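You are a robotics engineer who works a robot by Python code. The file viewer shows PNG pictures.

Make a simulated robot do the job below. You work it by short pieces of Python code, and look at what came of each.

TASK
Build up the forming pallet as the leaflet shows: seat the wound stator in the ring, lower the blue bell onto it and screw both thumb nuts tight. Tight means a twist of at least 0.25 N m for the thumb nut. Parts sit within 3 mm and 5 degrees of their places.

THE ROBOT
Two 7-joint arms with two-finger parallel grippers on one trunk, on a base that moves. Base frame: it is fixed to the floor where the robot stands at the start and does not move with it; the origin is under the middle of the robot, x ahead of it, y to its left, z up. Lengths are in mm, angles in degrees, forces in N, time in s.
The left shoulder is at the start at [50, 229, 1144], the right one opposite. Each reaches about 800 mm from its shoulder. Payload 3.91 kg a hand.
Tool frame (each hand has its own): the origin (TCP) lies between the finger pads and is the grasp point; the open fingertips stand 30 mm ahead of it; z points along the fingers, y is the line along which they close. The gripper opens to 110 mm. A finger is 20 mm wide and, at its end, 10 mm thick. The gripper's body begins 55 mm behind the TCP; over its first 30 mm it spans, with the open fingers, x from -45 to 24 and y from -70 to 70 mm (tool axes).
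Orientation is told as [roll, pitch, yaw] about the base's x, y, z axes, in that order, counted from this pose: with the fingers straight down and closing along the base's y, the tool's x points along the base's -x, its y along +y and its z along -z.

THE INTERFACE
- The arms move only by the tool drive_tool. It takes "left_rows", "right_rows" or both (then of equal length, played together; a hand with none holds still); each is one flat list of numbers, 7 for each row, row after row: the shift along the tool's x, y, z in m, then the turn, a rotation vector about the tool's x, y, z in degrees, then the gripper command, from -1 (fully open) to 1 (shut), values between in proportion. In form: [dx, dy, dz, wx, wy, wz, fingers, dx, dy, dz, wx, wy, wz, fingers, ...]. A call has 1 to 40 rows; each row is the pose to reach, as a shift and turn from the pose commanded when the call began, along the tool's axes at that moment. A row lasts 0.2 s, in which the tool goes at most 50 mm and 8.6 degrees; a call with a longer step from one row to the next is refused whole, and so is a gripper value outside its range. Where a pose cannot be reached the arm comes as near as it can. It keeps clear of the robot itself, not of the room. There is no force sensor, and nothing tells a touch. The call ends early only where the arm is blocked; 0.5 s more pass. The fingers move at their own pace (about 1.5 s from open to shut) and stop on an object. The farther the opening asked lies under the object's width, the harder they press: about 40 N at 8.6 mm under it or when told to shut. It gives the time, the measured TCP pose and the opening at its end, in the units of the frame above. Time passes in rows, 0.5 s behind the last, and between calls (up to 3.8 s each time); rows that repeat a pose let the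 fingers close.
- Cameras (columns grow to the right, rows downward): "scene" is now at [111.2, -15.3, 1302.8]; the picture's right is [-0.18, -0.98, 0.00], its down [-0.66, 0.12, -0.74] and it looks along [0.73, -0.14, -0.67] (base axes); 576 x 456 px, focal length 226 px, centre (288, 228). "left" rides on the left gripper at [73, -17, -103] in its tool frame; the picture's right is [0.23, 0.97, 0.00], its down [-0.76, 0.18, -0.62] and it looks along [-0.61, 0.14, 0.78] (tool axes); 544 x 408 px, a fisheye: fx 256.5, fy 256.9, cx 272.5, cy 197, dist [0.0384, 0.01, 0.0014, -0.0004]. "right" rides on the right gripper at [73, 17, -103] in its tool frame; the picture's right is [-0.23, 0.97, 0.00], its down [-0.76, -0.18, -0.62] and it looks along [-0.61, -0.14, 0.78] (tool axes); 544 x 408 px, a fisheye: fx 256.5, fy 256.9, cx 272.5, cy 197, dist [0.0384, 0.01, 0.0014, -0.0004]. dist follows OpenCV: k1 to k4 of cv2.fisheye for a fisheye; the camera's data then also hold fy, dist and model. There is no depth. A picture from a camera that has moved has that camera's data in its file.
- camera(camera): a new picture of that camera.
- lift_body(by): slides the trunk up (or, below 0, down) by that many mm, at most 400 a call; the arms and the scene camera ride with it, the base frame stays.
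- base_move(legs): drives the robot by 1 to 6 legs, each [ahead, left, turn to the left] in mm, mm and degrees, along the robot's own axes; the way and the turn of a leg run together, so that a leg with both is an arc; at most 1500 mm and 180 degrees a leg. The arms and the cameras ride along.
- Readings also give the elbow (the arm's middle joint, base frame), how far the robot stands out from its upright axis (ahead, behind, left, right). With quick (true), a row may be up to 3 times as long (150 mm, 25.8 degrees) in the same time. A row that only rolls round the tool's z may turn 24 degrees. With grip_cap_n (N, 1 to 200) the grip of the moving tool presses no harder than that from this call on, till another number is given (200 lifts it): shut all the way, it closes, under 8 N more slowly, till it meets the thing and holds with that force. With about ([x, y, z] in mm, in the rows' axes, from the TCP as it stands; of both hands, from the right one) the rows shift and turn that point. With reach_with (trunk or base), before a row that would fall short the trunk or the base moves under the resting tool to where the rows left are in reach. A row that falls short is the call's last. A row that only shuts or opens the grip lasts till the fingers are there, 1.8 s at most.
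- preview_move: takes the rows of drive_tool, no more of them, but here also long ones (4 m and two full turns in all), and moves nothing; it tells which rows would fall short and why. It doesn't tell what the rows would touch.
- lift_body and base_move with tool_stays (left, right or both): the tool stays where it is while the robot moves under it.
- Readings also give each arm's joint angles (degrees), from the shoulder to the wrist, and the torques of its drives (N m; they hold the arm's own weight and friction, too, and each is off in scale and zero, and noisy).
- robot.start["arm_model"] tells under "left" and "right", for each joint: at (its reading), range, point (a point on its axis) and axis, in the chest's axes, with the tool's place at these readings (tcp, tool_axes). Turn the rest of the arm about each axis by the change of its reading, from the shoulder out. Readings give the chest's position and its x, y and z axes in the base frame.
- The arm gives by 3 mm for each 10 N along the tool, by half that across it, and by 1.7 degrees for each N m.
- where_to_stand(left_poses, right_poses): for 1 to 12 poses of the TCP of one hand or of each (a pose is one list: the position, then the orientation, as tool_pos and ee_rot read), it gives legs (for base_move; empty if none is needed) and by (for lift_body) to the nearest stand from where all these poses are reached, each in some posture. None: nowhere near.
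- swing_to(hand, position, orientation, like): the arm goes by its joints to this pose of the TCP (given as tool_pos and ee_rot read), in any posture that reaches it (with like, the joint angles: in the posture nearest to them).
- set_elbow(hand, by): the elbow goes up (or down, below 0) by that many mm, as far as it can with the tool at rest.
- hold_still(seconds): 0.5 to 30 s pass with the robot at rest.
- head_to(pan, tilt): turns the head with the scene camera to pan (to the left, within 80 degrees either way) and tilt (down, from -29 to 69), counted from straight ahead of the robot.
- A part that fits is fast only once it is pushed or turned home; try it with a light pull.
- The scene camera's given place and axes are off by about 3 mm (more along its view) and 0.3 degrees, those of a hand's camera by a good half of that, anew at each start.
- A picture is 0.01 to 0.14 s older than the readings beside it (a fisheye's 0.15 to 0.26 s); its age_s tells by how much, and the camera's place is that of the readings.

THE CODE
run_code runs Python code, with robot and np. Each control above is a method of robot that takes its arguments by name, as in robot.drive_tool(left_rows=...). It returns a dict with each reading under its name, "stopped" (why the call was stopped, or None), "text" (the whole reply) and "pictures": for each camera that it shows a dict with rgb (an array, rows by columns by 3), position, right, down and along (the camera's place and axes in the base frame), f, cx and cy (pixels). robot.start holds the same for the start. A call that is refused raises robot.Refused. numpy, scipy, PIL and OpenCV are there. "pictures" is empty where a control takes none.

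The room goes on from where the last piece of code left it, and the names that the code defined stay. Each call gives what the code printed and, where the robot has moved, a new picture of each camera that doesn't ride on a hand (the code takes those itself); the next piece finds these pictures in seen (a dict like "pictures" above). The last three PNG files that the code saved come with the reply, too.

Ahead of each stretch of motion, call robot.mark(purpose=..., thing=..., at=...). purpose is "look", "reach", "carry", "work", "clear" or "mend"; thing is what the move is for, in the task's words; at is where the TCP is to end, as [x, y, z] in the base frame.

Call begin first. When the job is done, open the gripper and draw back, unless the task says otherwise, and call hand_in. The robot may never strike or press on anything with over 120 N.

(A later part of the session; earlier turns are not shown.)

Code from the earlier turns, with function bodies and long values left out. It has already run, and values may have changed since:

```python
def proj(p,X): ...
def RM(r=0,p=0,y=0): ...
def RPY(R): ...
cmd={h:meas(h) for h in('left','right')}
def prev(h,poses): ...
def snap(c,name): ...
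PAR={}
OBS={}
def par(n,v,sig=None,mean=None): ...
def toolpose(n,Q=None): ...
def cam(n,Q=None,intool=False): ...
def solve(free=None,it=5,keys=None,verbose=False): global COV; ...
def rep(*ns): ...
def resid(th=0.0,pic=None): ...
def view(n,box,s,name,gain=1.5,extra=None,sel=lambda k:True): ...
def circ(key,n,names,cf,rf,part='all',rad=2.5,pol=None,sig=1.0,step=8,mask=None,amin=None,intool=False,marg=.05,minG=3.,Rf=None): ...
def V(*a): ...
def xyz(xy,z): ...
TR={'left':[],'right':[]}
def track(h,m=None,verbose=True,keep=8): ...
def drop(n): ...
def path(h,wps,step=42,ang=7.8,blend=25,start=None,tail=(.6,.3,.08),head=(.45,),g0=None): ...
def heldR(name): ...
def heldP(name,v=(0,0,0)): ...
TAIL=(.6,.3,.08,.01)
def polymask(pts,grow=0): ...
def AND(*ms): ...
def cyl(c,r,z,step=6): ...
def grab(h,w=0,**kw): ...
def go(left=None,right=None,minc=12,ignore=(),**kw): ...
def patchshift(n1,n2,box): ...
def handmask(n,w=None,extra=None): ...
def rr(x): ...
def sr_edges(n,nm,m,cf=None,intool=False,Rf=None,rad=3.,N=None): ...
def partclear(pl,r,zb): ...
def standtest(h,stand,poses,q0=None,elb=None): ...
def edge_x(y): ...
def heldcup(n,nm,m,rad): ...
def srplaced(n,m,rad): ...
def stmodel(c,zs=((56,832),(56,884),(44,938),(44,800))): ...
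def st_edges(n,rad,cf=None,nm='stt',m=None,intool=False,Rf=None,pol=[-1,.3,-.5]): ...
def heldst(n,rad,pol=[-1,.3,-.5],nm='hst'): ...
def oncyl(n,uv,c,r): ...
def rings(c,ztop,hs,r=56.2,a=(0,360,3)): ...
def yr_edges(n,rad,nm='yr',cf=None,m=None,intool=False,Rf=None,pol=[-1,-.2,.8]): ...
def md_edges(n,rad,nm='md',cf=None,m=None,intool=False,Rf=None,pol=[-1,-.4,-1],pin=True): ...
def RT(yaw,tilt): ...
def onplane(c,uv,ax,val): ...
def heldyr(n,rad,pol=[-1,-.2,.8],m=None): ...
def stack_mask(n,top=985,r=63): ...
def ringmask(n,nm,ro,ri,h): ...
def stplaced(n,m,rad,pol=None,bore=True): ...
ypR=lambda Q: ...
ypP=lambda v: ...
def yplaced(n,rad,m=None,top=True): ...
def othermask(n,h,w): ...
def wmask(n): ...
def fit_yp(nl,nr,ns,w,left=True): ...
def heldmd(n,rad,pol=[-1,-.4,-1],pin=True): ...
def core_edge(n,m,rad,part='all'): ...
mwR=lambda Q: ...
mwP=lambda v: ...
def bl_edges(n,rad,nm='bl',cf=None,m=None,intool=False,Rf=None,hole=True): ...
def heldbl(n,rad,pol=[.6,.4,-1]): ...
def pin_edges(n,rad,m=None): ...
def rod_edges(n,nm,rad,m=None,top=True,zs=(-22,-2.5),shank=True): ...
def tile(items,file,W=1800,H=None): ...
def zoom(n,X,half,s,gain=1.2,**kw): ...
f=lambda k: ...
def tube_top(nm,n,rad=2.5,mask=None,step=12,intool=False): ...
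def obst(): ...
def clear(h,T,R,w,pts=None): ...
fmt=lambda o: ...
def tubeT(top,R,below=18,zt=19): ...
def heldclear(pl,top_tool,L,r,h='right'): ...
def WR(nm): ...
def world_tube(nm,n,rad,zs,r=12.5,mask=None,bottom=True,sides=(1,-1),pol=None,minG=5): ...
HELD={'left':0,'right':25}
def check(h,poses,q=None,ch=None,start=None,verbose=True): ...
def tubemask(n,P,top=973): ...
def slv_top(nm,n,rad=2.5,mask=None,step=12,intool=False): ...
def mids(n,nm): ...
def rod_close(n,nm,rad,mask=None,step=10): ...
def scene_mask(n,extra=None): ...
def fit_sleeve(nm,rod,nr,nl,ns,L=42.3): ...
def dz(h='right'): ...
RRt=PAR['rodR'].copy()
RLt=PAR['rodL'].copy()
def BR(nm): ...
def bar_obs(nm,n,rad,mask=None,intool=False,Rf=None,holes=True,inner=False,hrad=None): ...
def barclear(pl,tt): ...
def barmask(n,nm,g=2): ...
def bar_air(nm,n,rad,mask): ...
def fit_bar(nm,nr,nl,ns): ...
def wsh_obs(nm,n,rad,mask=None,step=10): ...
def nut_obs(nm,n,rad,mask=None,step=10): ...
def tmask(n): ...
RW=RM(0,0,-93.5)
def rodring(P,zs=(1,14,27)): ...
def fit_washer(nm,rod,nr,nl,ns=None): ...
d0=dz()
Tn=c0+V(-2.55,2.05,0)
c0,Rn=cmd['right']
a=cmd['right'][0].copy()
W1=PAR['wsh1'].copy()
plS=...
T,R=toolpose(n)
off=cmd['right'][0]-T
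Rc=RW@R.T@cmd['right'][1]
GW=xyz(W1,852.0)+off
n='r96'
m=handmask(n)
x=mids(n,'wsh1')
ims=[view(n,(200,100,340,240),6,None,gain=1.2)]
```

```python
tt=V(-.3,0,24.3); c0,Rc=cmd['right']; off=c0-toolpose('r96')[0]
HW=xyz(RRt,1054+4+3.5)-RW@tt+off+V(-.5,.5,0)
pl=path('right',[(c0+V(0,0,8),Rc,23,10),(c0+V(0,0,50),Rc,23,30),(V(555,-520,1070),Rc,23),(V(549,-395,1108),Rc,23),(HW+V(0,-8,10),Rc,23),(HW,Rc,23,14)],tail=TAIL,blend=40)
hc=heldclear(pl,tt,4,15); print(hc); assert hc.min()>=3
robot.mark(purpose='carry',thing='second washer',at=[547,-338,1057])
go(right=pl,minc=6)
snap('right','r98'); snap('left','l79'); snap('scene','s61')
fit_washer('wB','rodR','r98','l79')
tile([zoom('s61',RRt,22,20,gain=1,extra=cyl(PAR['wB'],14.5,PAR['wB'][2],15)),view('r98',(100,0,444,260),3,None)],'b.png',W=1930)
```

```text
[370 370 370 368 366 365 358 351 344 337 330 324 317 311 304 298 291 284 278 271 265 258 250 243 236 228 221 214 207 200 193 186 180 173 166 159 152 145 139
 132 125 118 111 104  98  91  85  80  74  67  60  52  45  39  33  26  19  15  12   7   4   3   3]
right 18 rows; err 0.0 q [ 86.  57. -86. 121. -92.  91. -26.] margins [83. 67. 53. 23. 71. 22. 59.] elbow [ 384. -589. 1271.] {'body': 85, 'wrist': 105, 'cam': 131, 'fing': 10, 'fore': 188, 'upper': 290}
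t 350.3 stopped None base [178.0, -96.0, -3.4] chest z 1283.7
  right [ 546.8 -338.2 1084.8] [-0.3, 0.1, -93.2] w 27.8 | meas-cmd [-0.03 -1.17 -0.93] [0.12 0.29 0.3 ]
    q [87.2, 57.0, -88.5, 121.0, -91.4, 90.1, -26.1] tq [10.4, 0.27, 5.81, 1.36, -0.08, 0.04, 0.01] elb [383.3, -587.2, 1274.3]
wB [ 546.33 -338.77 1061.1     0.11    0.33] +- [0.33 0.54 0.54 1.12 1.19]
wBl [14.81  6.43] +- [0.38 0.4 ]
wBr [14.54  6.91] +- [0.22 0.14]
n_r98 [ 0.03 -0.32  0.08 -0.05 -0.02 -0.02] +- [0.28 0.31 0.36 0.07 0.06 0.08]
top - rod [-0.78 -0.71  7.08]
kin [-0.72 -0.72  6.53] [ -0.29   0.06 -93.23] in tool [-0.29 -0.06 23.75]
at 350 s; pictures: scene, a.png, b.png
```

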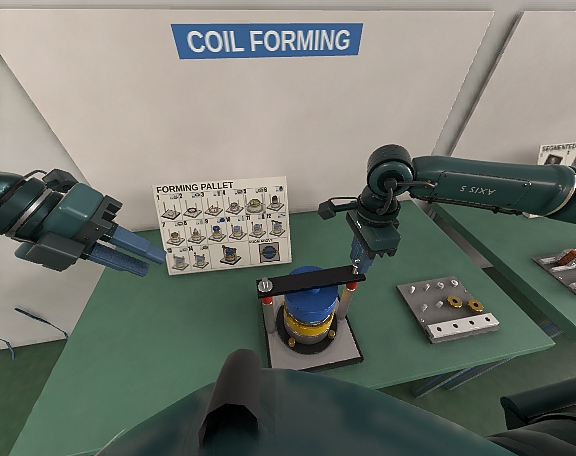

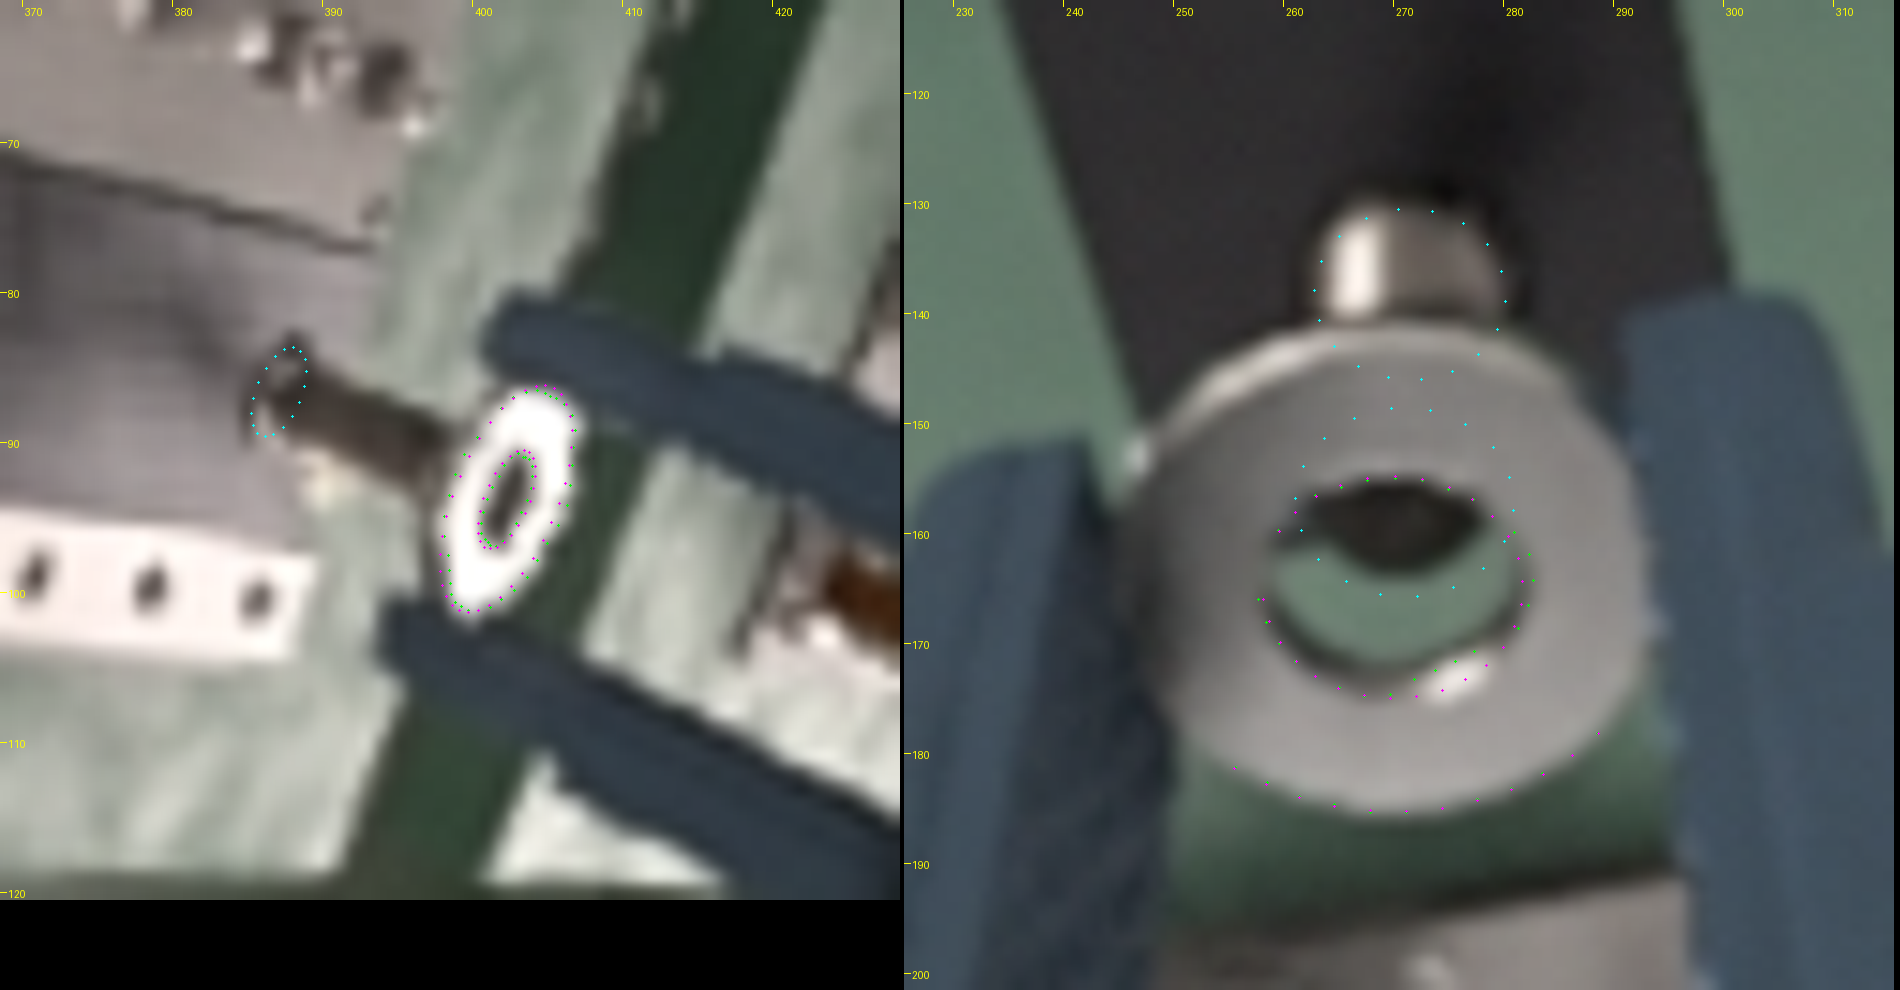

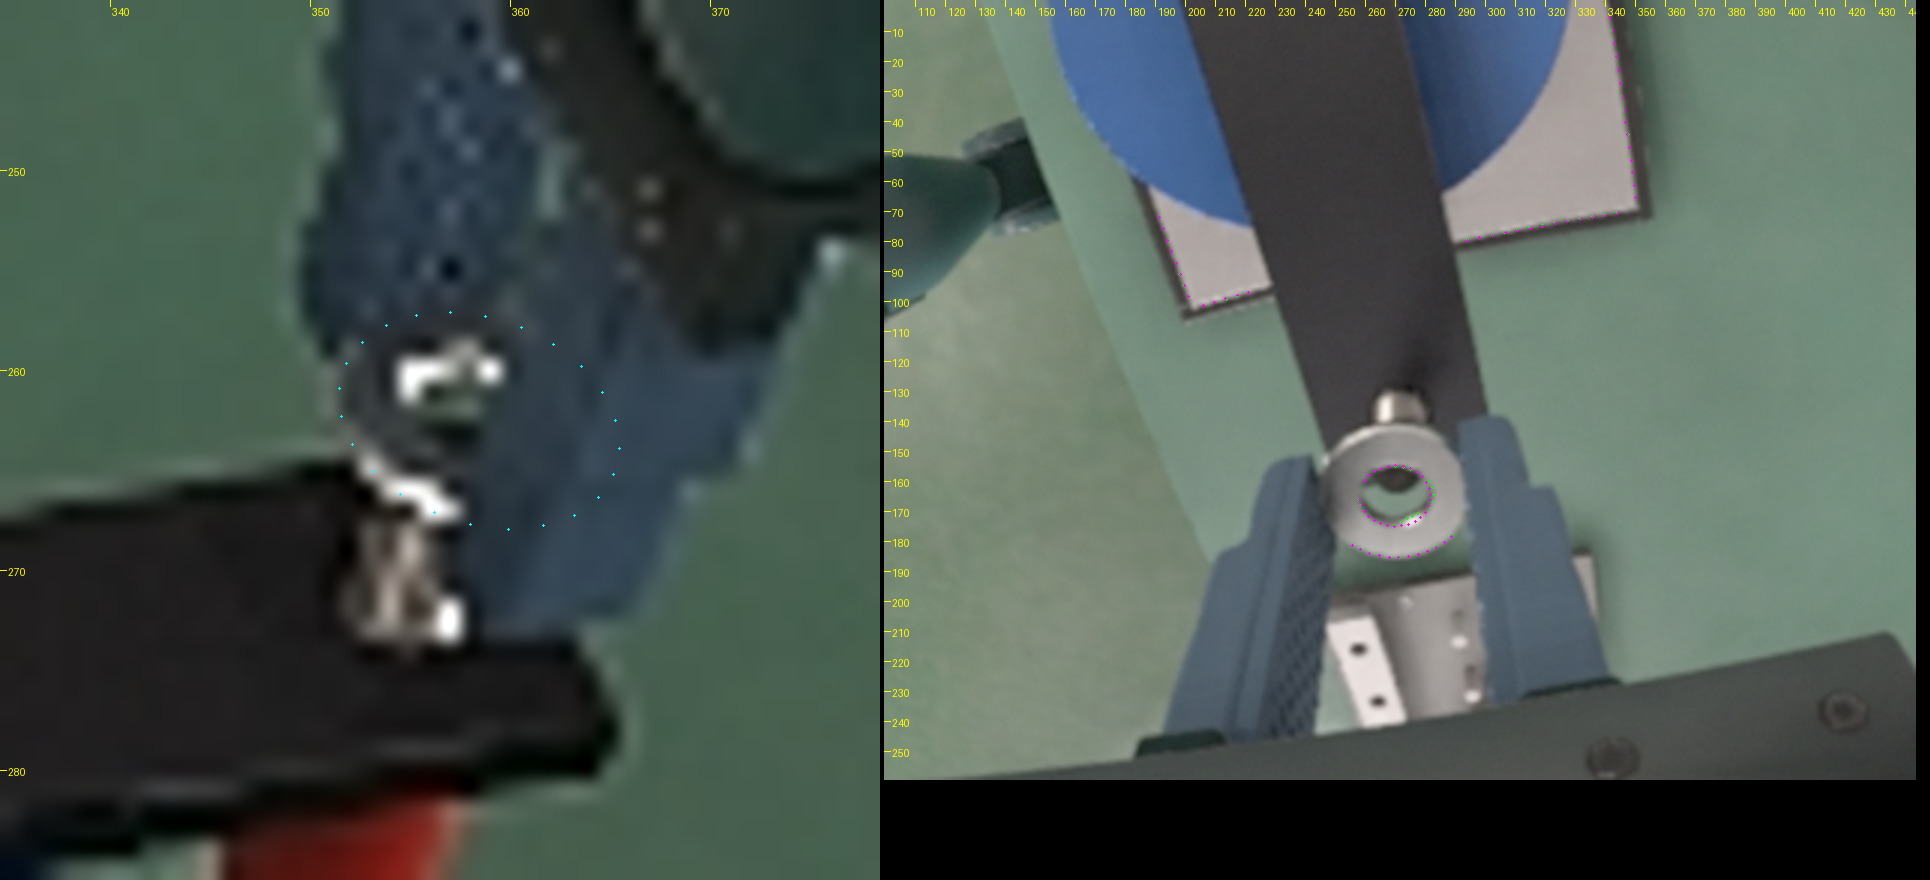

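```python
d0=dz(); c0,Rn=cmd['right']; Tn=c0+V(.55,.9,0)
go(right=[(Tn-V(0,0,z),Rn,23) for z in(1,3,5.5,7.5,9)],minc=4)
print(dz()-d0); snap('right','r99'); snap('left','l80'); print(patchshift('r98','r99',(252,168,288,181)))
tile([zoom('l80',RRt,30,15,gain=1),view('r99',(220,110,320,200),10,None,gain=1.1)],'a.png',W=1910)
```

```text
right 5 rows; err 0.0 q [ 86.  56. -89. 121. -93.  89. -25.] margins [ 83.  79.  58.  23.  71.  25. 147.] elbow [ 385. -589. 1272.] {'body': 76, 'wrist': 96, 'cam': 135, 'fing': 8, 'fore': 179, 'upper': 295}
t 351.6 stopped None base [178.0, -96.0, -3.4] chest z 1283.7
  right [ 547.5 -336.9 1077.9] [-0.3, 0.1, -93.2] w 27.8 | meas-cmd [ 0.12 -0.77  1.17] [0.12 0.29 0.3 ]
    q [86.2, 56.6, -89.0, 120.8, -92.6, 89.2, -25.9] tq [9.98, 0.04, 5.31, 1.52, -0.13, 0.02, -0.01] elb [386.0, -588.3, 1270.4]
[0.45 0.97 1.3 ]
[-0.01  0.17]
at 352 s; pictures: scene, a.png
```

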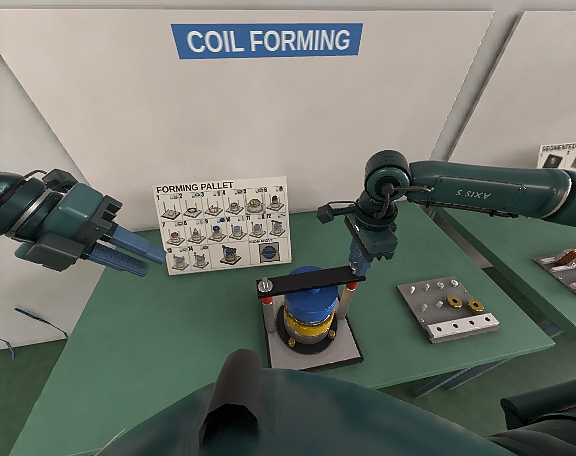

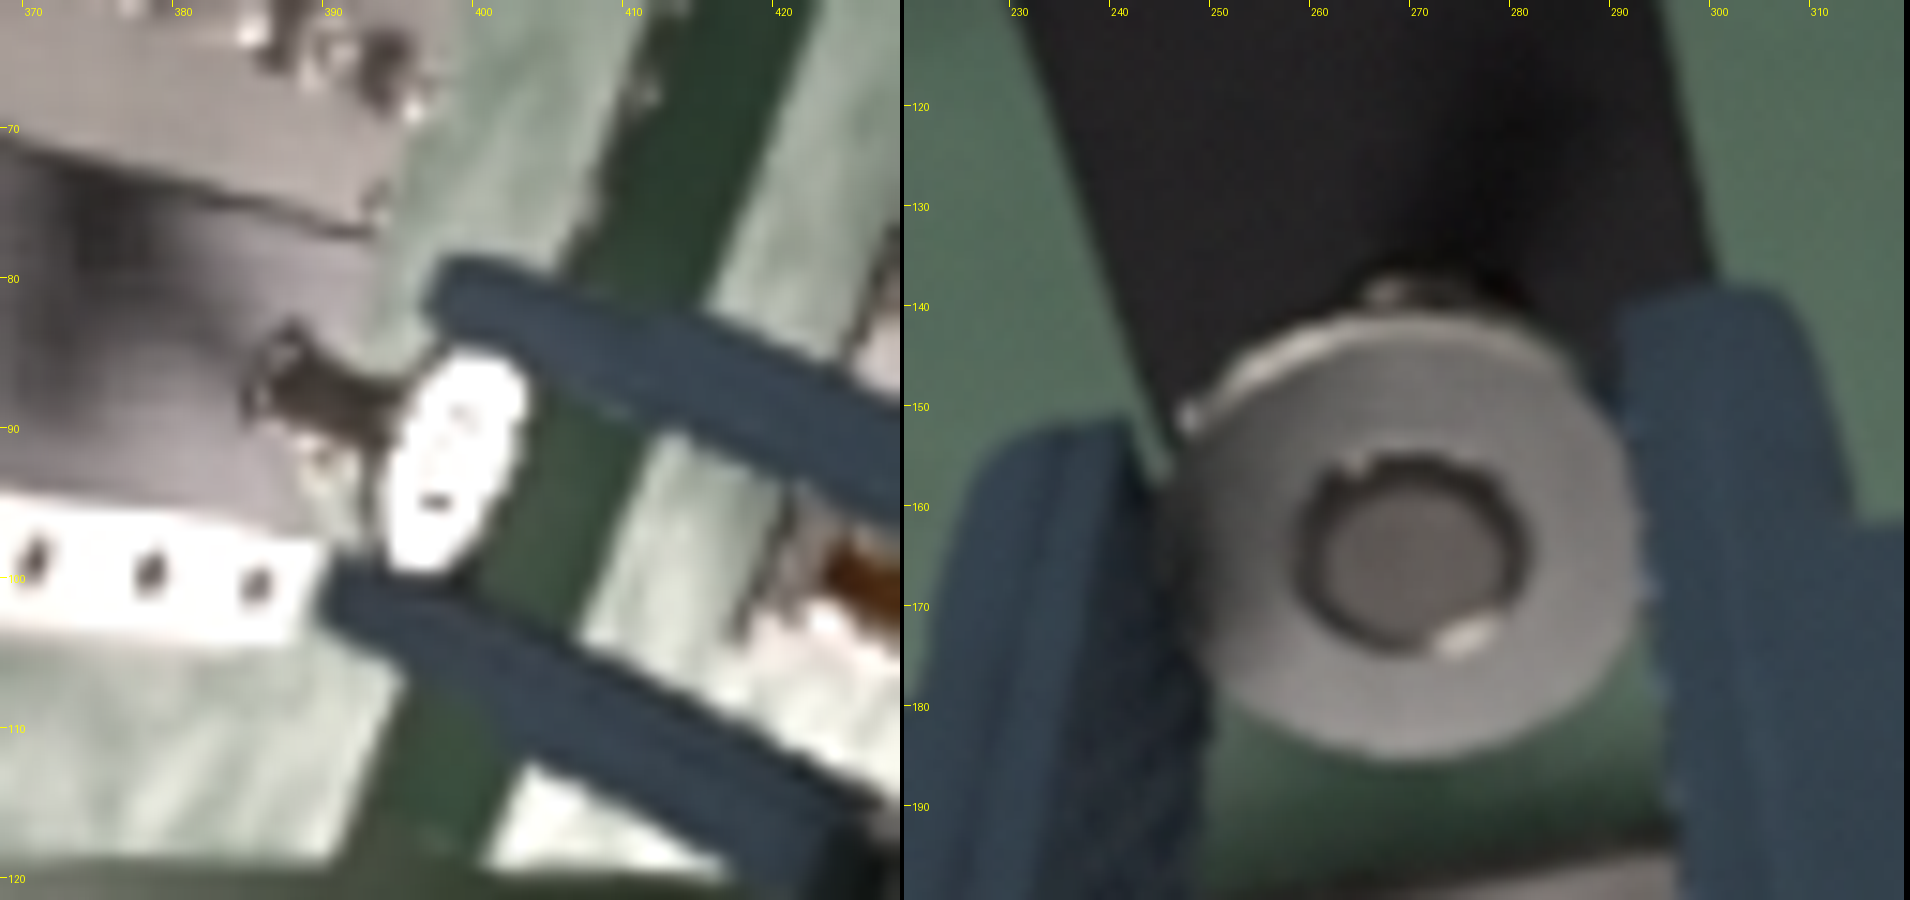

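```python
c0,Rn=cmd['right']
go(right=[(c0-V(0,0,z),Rn,23) for z in(5,11,16,18.3)],minc=-1)
robot.mark(purpose='clear',thing='second washer',at=[547,-338,1100])
a=cmd['right'][0].copy(); HELD['right']=0
go(right=[(a,Rn,38)],minc=-1)
snap('right','r100'); snap('left','l81'); snap('scene','s62')
tile([zoom('l81',RRt-V(0,0,15),30,15,gain=1),view('r100',(220,110,320,210),9,None,gain=1.1)],'a.png',W=1910)
ims=[zoom(n,PAR[k]-V(0,0,8),h,s,sel=lambda k:False,gain=2.0) for n,k,h,s in [('r96','nut1',40,7),('r96','nut0',45,6),('r90','nut0',40,7),('r36','nut0',25,11),('r35','nut1',25,11),('s62','nut1',14,20)]]
ims+=[view('lf2',(365,50,405,90),14,None,gain=1.3),view('lf3',(365,55,405,95),14,None,gain=1.3),view('lf3',(250,0,330,65),8,None,gain=1.3)]
tile(ims,'b.png',W=1800)
```

```text
right 4 rows; err 0.0 q [ 84.  56. -90. 121. -95.  87. -25.] margins [ 84.  79.  57.  23.  69.  26. 147.] elbow [ 385. -588. 1265.] {'body': 58, 'wrist': 78, 'cam': 119, 'fing': 2, 'fore': 161, 'upper': 292}
t 352.7 stopped None base [178.0, -96.0, -3.4] chest z 1283.7
  right [ 546.  -336.1 1058.3] [-0.3, 0.1, -93.2] w 27.8 | meas-cmd [-1.38  0.03 -0.13] [0.12 0.29 0.3 ]
    q [84.0, 56.5, -90.1, 120.5, -95.1, 87.3, -26.0] tq [9.96, -0.33, 5.3, 1.26, -0.21, -0.04, -0.02] elb [382.1, -589.6, 1262.1]
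right 1 rows; err 0.0 q [ 84.  56. -90. 121. -95.  87. -26.] margins [ 86.  79.  57.  23.  69.  28. 146.] elbow [ 385. -588. 1264.] {'body': 58, 'wrist': 78, 'cam': 119, 'fing': 3, 'fore': 161, 'upper': 292}
t 353.3 stopped None base [178.0, -96.0, -3.4] chest z 1283.7
  right [ 546.  -336.1 1058.4] [-0.3, 0.1, -93.2] w 37.9 | meas-cmd [-1.38  0.03 -0.03] [0.12 0.29 0.3 ]
    q [84.0, 56.5, -90.2, 120.5, -95.2, 87.3, -25.9] tq [10.39, 0.06, 5.47, 1.11, -0.06, 0.08, -0.01] elb [382.1, -589.6, 1262.1]
at 353 s; pictures: scene, a.png, b.png
```

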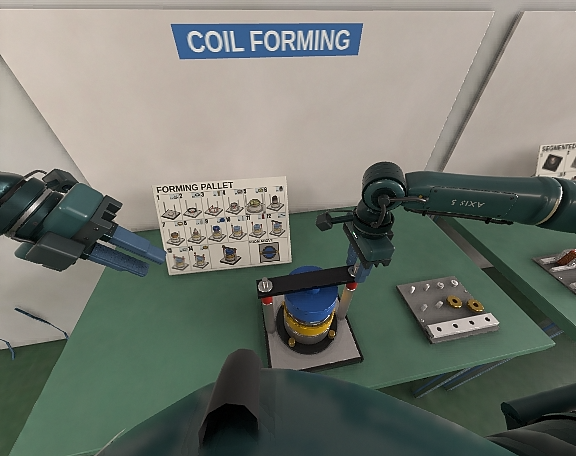

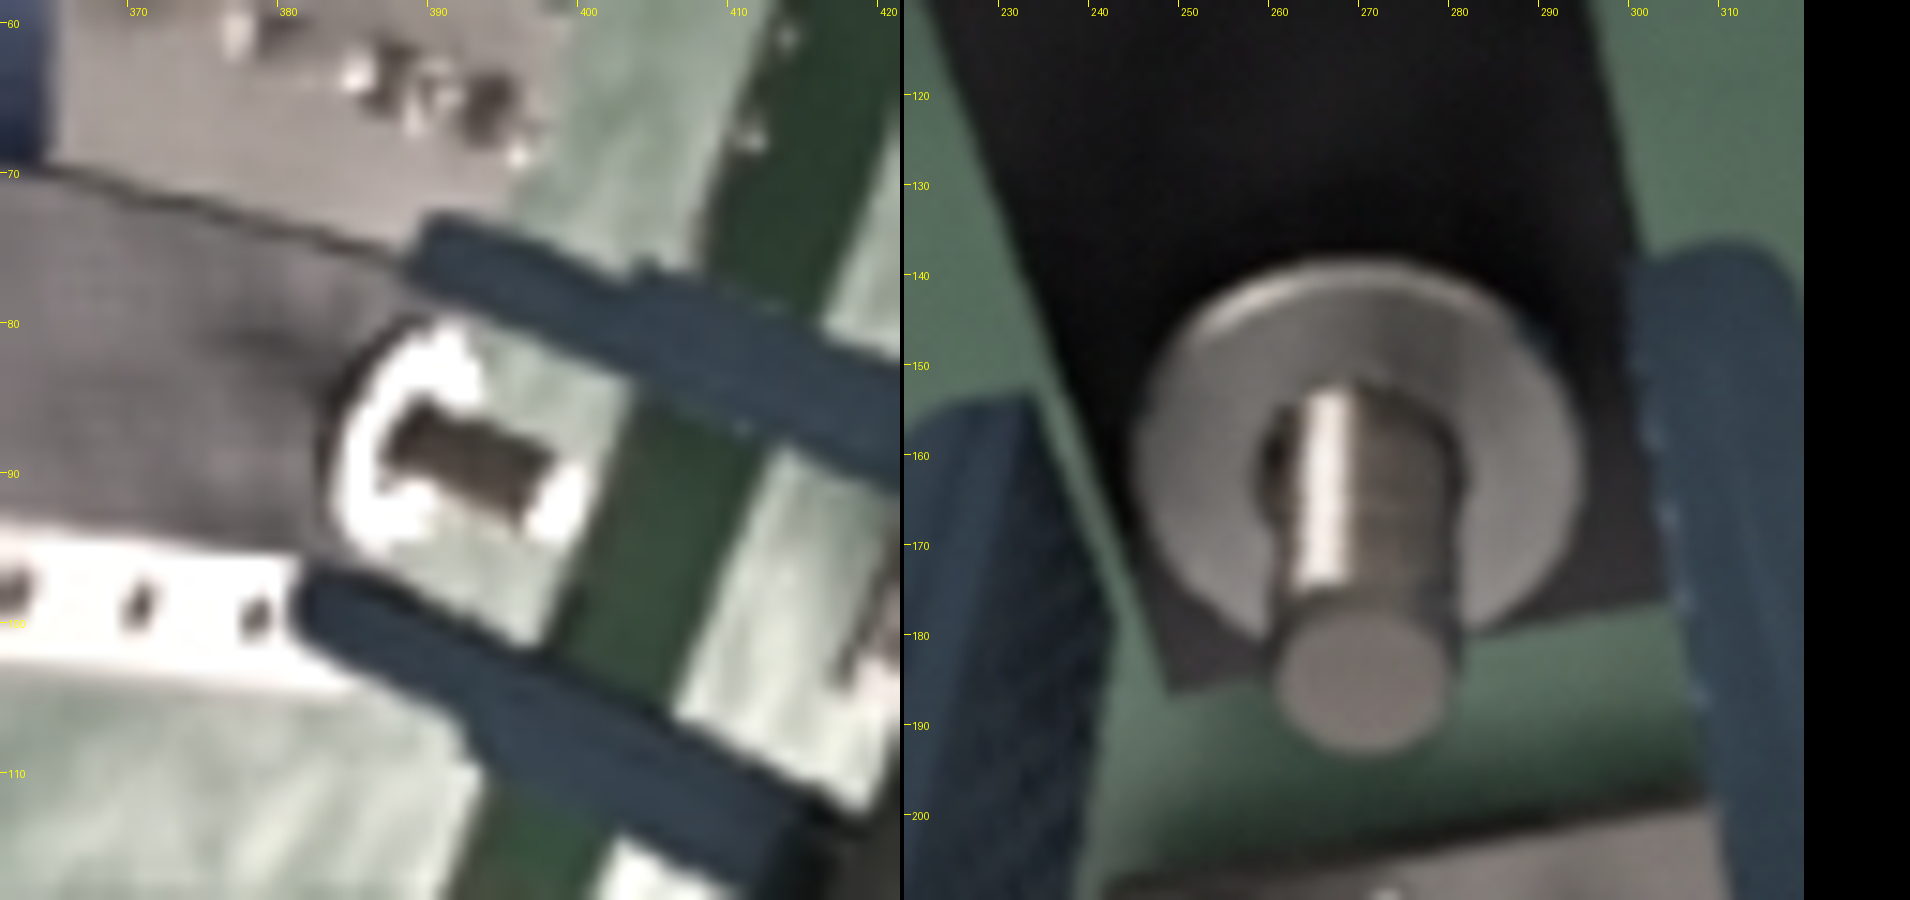

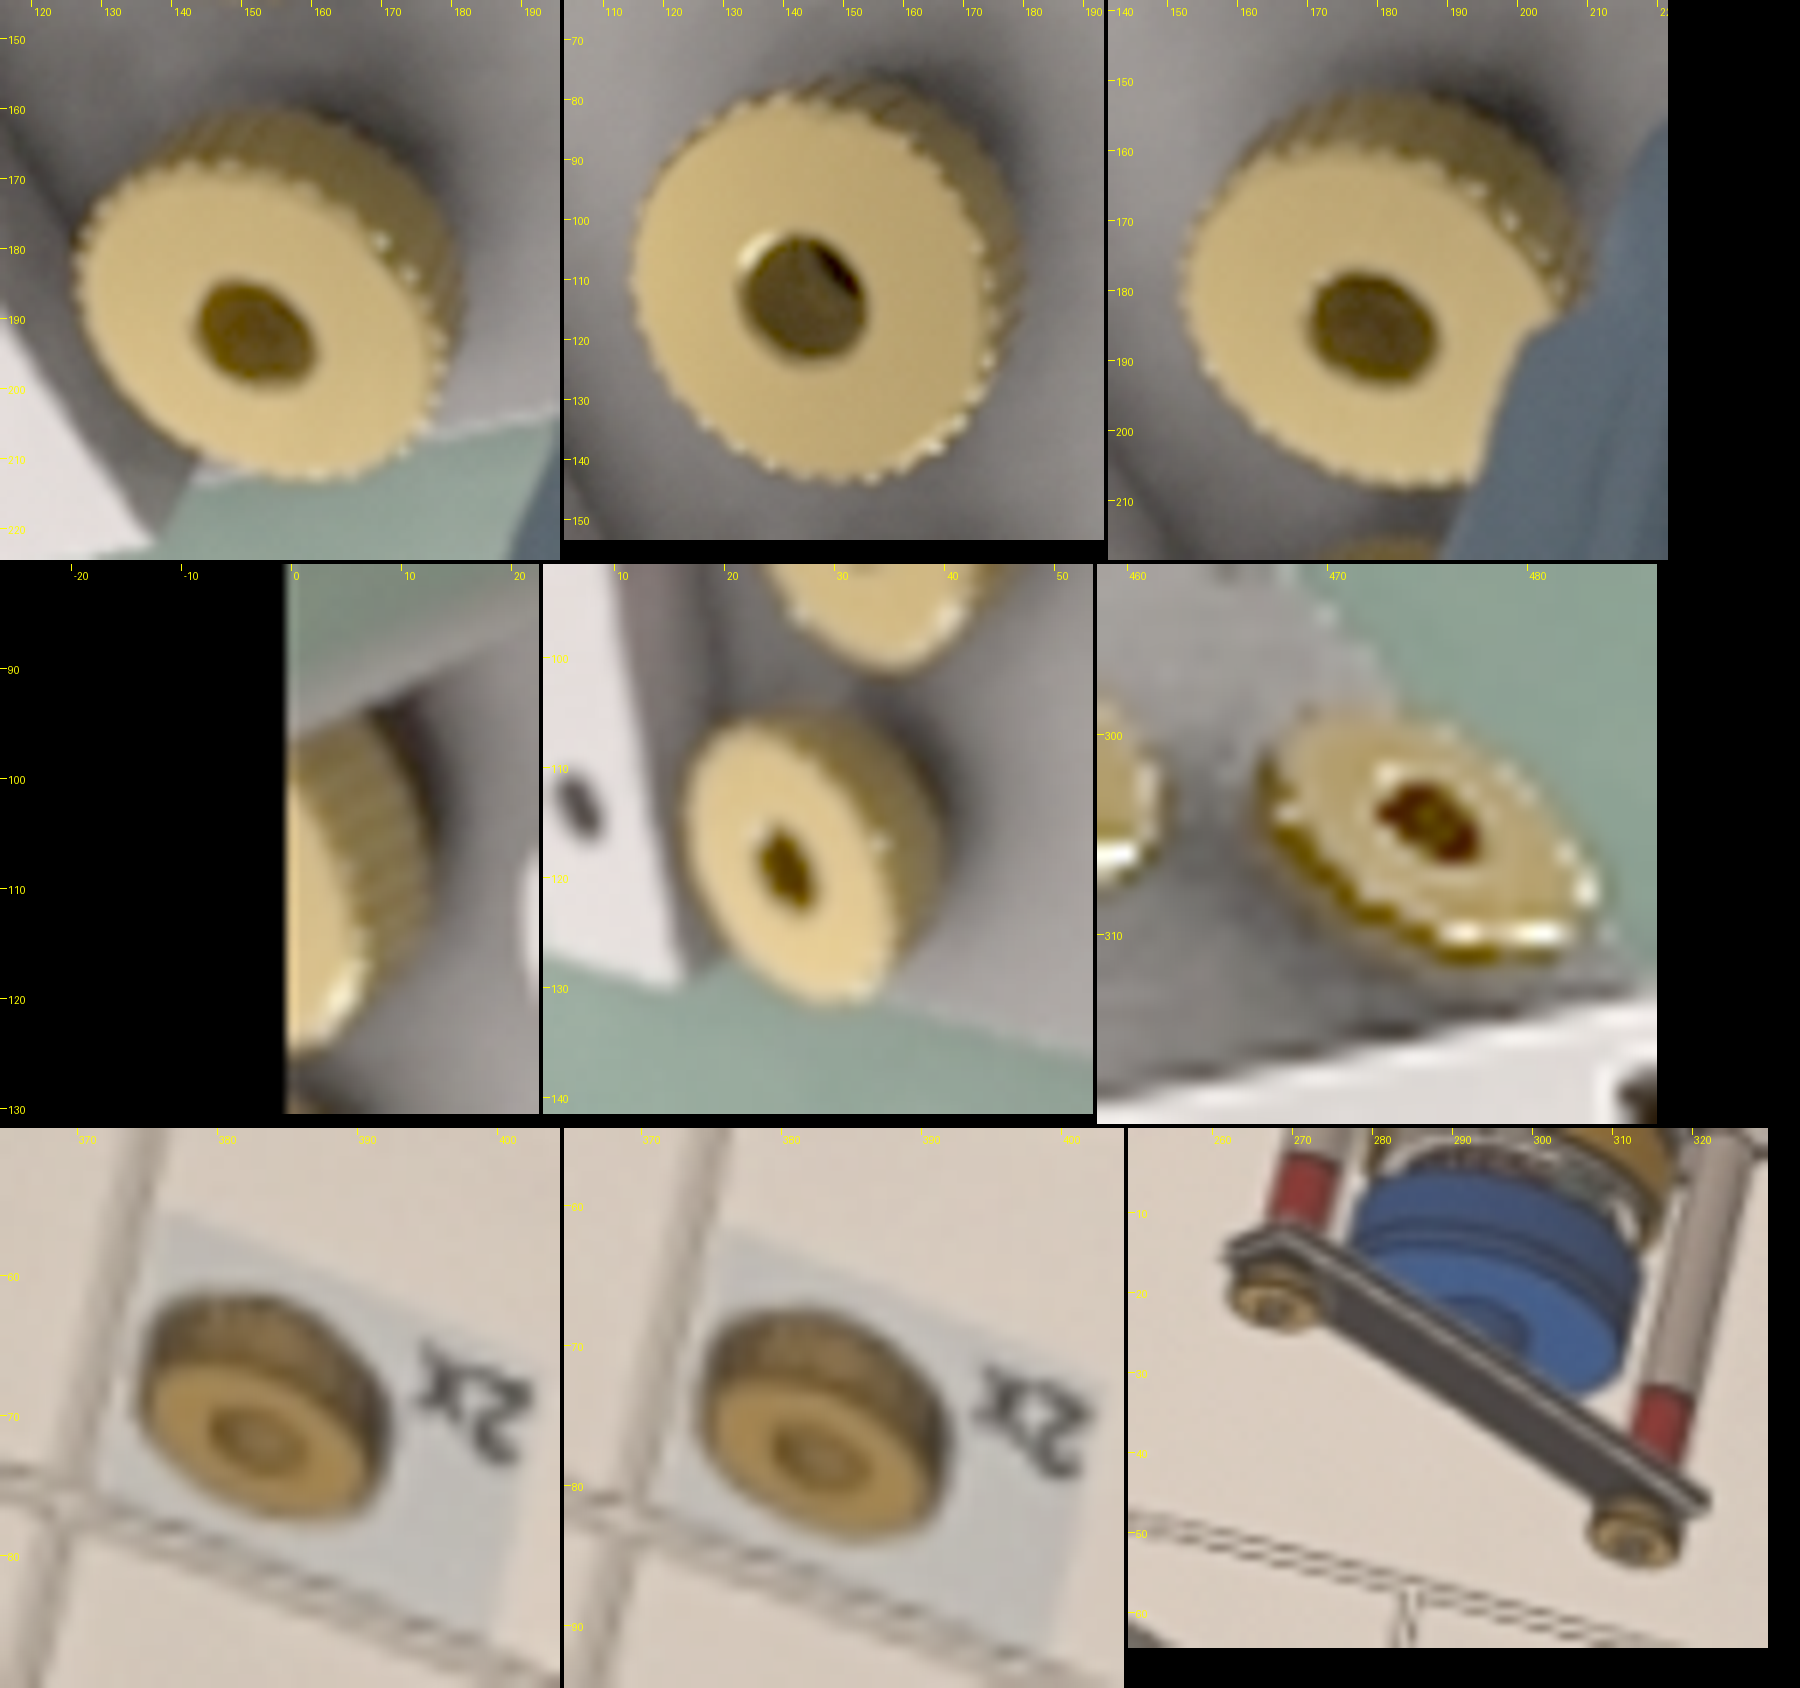

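```python
N0=PAR['nut0'].copy(); RN=RM(0,0,-85); GN=xyz(N0,848.3)
plS=path('right',[(xyz(a,1098),Rn,42,28),(V(543,-400,1106),RM(0,0,-91),46),(V(515,-600,1010),RN,50),(GN+V(0,10,75),RN,50),(GN+V(0,0,28),RN,50,25)],tail=TAIL,blend=18)
print([min(clear('right',T,R,w).values()) for T,R,w in plS])
robot.mark(purpose='reach',thing='thumb nut',at=[float(v) for v in GN])
go(right=plS,minc=3)
TR['right']=[]; track('right')
n='r101'; snap('right',n); m=handmask(n); PAR['nd'][1]=6.3
for rad in(5,3,2):
    for k in('nut0','nut1'): nut_obs(k,n,rad,m,step=8)
    solve(['n_'+n])
x=mids(n,'nut0'); print('in tool',x); rep('n_'+n); resid(0,n)
view(n,(100,30,400,260),5,'a.png',gain=1.4); snap('left','l82'); snap('scene','s63')
```

```text
[13, 21, 40, 67, 91, 116, 123, 140, 162, 176, 192, 211, 217, 221, 223, 224, 224]
right 17 rows; err 0.0 q [  65.   78. -103.   76.  -85.   53. -102.] margins [81. 60. 44. 23. 69. 23. 70.] elbow [ 268. -634. 1245.] {'body': 64, 'wrist': 84, 'cam': 116, 'fing': 8, 'fore': 167, 'upper': 293}
t 357.0 stopped None base [178.0, -96.0, -3.4] chest z 1285.2
  right [ 504.3 -681.2  875.3] [0.1, 0.2, -84.8] w 50.0 | meas-cmd [-0.34  0.6  -1.  ] [ 0.21 -0.08  0.2 ]
    q [63.9, 78.0, -101.4, 75.5, -85.5, 52.9, -102.1] tq [6.92, 4.92, 4.64, 0.27, 0.01, 0.01, -0.04] elb [266.7, -631.7, 1244.2]
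track right [ 0.03  0.07 -0.67  0.14 -0.02  0.25] resid [0. 0. 0.] [-0. -0. -0.]
in tool [-0.66 -0.37 47.06]
n_r101 [ 0.34  0.25 -0.22  0.01 -0.02  0.  ] +- [0.15 0.23 0.31 0.08 0.08 0.08]
(('nut0', 'o'), 'r101') rms 0.41 med 0.01 n 26
(('nut0', 'i'), 'r101') rms 0.31 med -0.26 n 23
(('nut1', 'o'), 'r101') rms 0.34 med 0.17 n 16
(('nut1', 'i'), 'r101') rms 0.42 med -0.35 n 23
(('nut1', 'b'), 'r101') rms 0.34 med -0.34 n 4
at 357 s; pictures: scene, a.png
```

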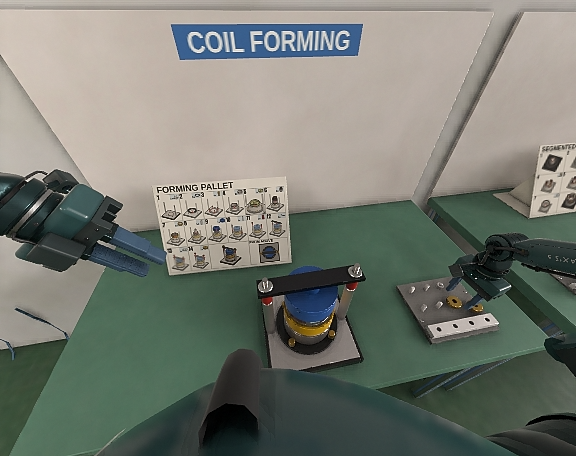

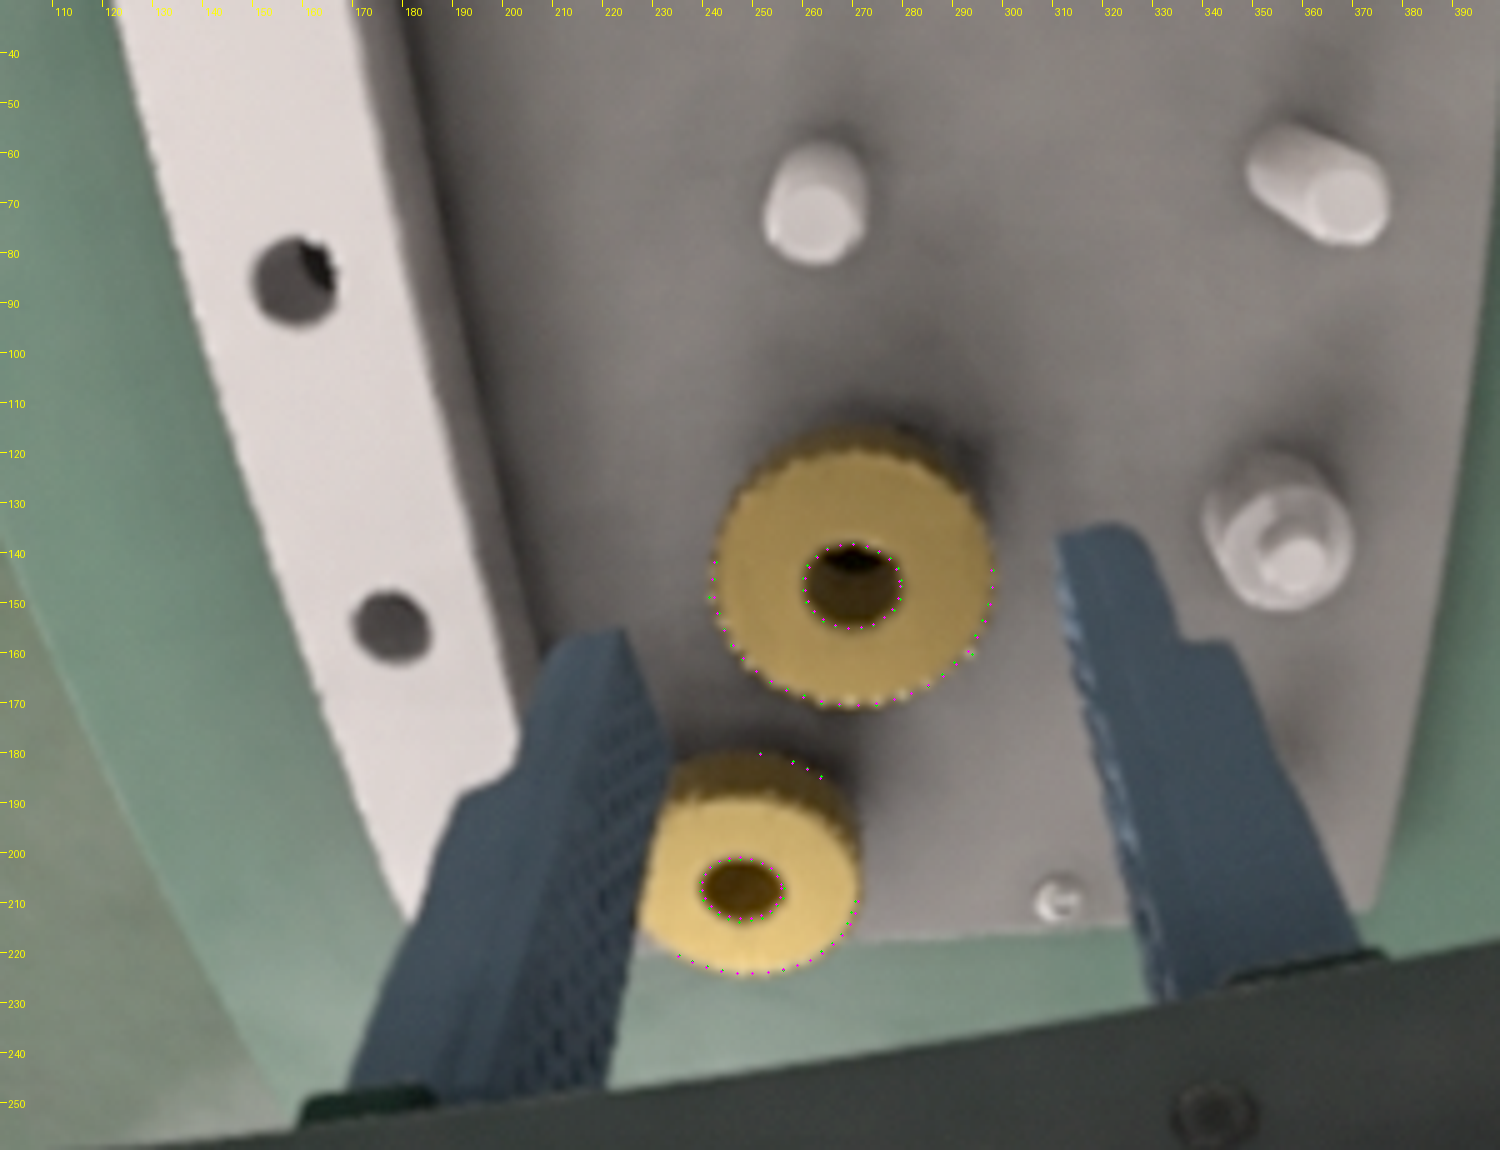

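```python
T,R=toolpose('r101'); off=cmd['right'][0]-T; Rc=RN@R.T@cmd['right'][1]
GN=xyz(N0,847.5)+off
go(right=path('right',[(GN,Rc,46,13)],tail=TAIL))
n='r102'; snap('right',n); m=handmask(n)
for rad in(4,2):
    for k in('nut0','nut1'): nut_obs(k,n,rad,m,step=8)
    solve(['n_'+n])
x=mids(n,'nut0'); print('in tool',x,RPY(toolpose(n)[1])); resid(0,n)
ims=[view(n,(200,100,340,240),6,None,gain=1.2)]
if abs(x[1])<1.6 and abs(x[0])<.9 and 17<x[2]<21:
    w=grab('right',27); HELD['right']=36; snap('right','r103'); ims.append(view('r103',(200,100,340,240),6,None,gain=1.2))
tile(ims,'b.png')
```

```text
right 6 rows; err 0.0 q [  61.   75. -102.   71.  -84.   49. -103.] margins [107.  69.  45.  69.  79.  63.  69.] elbow [ 281. -630. 1232.] {'body': 295, 'wrist': 282, 'cam': 225, 'fing': 317, 'fore': 294, 'upper': 330}
t 358.8 stopped None base [178.0, -96.0, -3.4] chest z 1285.2
  right [ 504.9 -682.3  846.4] [-0.2, -0.3, -85.3] w 46.4 | meas-cmd [ 0.51 -0.02 -1.18] [-0.29  0.16 -0.3 ]
    q [60.7, 74.6, -102.0, 71.3, -84.3, 49.5, -102.6] tq [7.96, 5.89, 4.26, 0.37, -0.08, 0.07, -0.04] elb [281.2, -631.9, 1231.9]
in tool [ 1.06  0.26 19.07] [ -0.21  -0.36 -85.2 ]
(('nut0', 'o'), 'r102') rms 0.52 med 0.31 n 21
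(('nut0', 'i'), 'r102') rms 0.68 med -0.45 n 23
(('nut1', 'i'), 'r102') rms 0.17 med 0.14 n 7
(('nut1', 'b'), 'r102') rms 0.71 med -0.70 n 4
at 359 s; pictures: scene, b.png
```

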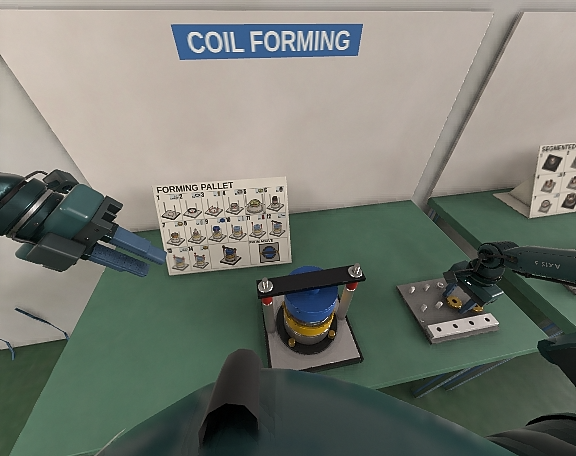

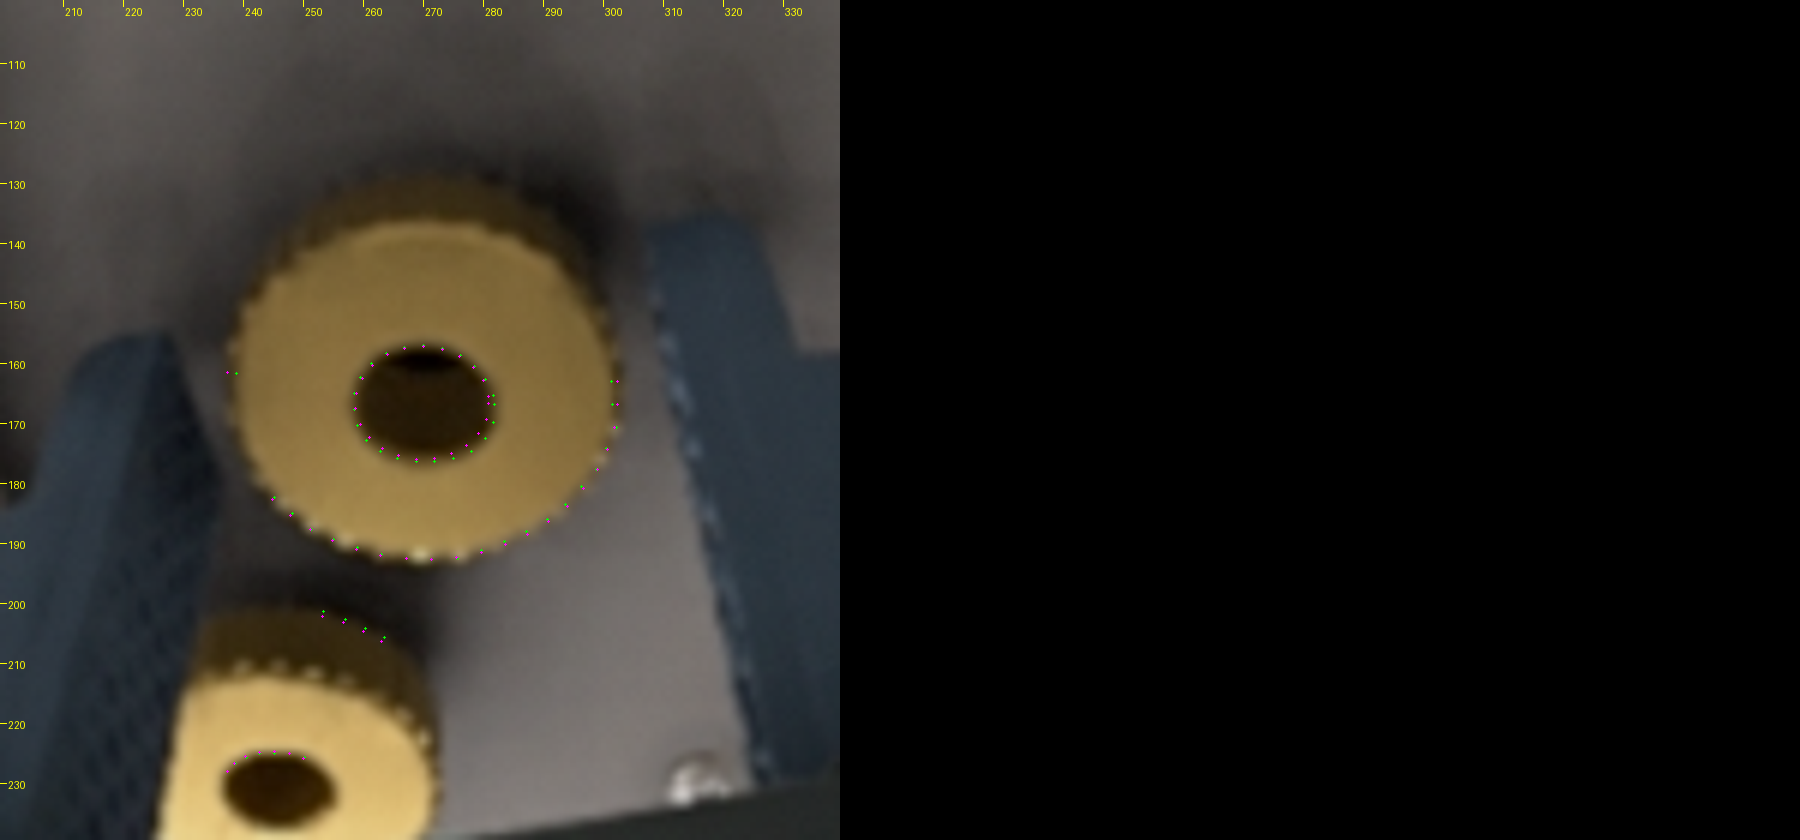

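```python
c0,Rc=cmd['right']; c1=c0+Rc@V(.9,0,0)
go(right=[(c1,Rc,42),(c1,Rc,27)]); HELD['right']=36
n='r103'; snap('right',n); m=handmask(n)
par('hn',[0,0,19,0,0,0],[3,3,.7,1.5,1.5,1e-6])
def held_nut(nm,n,rad=3):
    fm=AND(*[polymask(proj(cam(n,intool=True),np.array([[x,s*(18+y),z] for x in(-10,10) for y,z in((0,20),(10,20),(17,2),(17,-50),(0,-50))])),2) for s in(1,-1)])
    for r_ in(rad,2):
        circ((nm,'o'),n,[nm,'nd'],heldP(nm,(0,0,-.4)),lambda Q:Q['nd'][0]-.25,'away',r_,pol=[-1,-.6,1],mask=fm,step=6,minG=4,intool=True,Rf=heldR(nm))
        circ((nm,'i'),n,[nm,'nd'],heldP(nm,(0,0,-.5)),lambda Q:Q['nd'][1]+.25,'all',r_,pol=[1,1,.5],step=12,minG=6,intool=True,Rf=heldR(nm))
        solve([nm])
    rep(nm)
held_nut('hn',n)
view(n,(200,100,340,240),6,'b.png',gain=1.2)
tt=PAR['hn'][:3].copy(); off=c1-(toolpose('r102')[0]+Rc@V(.9,0,0))
Y0=62
HN=xyz(RLt,1054+5+17.7)-RM(0,0,Y0)@tt+off+V(-1,.8,0)
Dr=Rc@toolpose('r102')[1].T
Ry=lambda y:Dr@RM(0,0,y)
pl=path('right',[(c1+V(0,0,8),Rc,27,10),(c1+V(0,0,45),Rc,27,30),(V(530,-500,1085),Ry(-30),27),(V(552,-390,1122),Ry(0),27),(V(558,-200,1122),Ry(52),27),(HN+V(0,-8,10),Ry(Y0),27),(HN,Ry(Y0),27,14)],tail=TAIL,blend=40)
check('right',pl); print(heldclear(pl,tt,18,19)); prev('right',pl)
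for rows in([0,0,.0001,0,0,23.5,0, 0,0,.0002,0,0,47,0],[0.0004,0,.0003,0,0,23.5,0]):
    try: print(robot.preview_move(right_rows=rows)['text'])
    except Exception as e: print('refused',e)
```

```text
right 2 rows; err 0.0 q [  60.   75. -102.   72.  -84.   49. -103.] margins [110.  72.  45.  70.  80.  66.  69.] elbow [ 281. -630. 1232.] {'body': 298, 'wrist': 281, 'cam': 228, 'fing': 317, 'fore': 294, 'upper': 330}
t 359.6 stopped None base [178.0, -96.0, -3.4] chest z 1285.2
  right [ 505.  -682.3  846.5] [-0.2, -0.3, -85.3] w 35.6 | meas-cmd [ 0.69 -0.91 -1.08] [-0.29  0.16 -0.3 ]
    q [60.7, 74.6, -102.0, 71.3, -84.3, 49.5, -102.6] tq [7.75, 5.56, 4.0, 0.05, -0.07, 0.11, -0.04] elb [281.2, -631.9, 1231.9]
hn [ 0.96 -0.19 19.05  0.38  0.39  0.  ] +- [0.43 0.19 0.64 1.16 0.97 0.  ]
right 27 rows; err 0.0 q [  88.   19.  -87.  107.  -92.   92. -158.] margins [80. 42. 45. 24. 69. 20. 13.] elbow [ 507. -433. 1274.] {'body': 95, 'wrist': 115, 'cam': 149, 'fing': 18, 'fore': 192, 'upper': 187}
[314 314 314 312 310 307 301 295 290 283 277 271 265 258 252 246 240 233 227 221 213 206 199 192 185 178 171 165 159 152 146 140 134 128 122 116 111 103  96
  89  82  76  68  60  53  46  40  36  32  30  30  31  31  31  31  33  37  42  48  55  58  58  58  58  58  57  57  49  41  33  27  21  16  13   8   5   4   4]
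every row is in reach
every row is in reach
every row is in reach
at 360 s; pictures: scene, b.png
```

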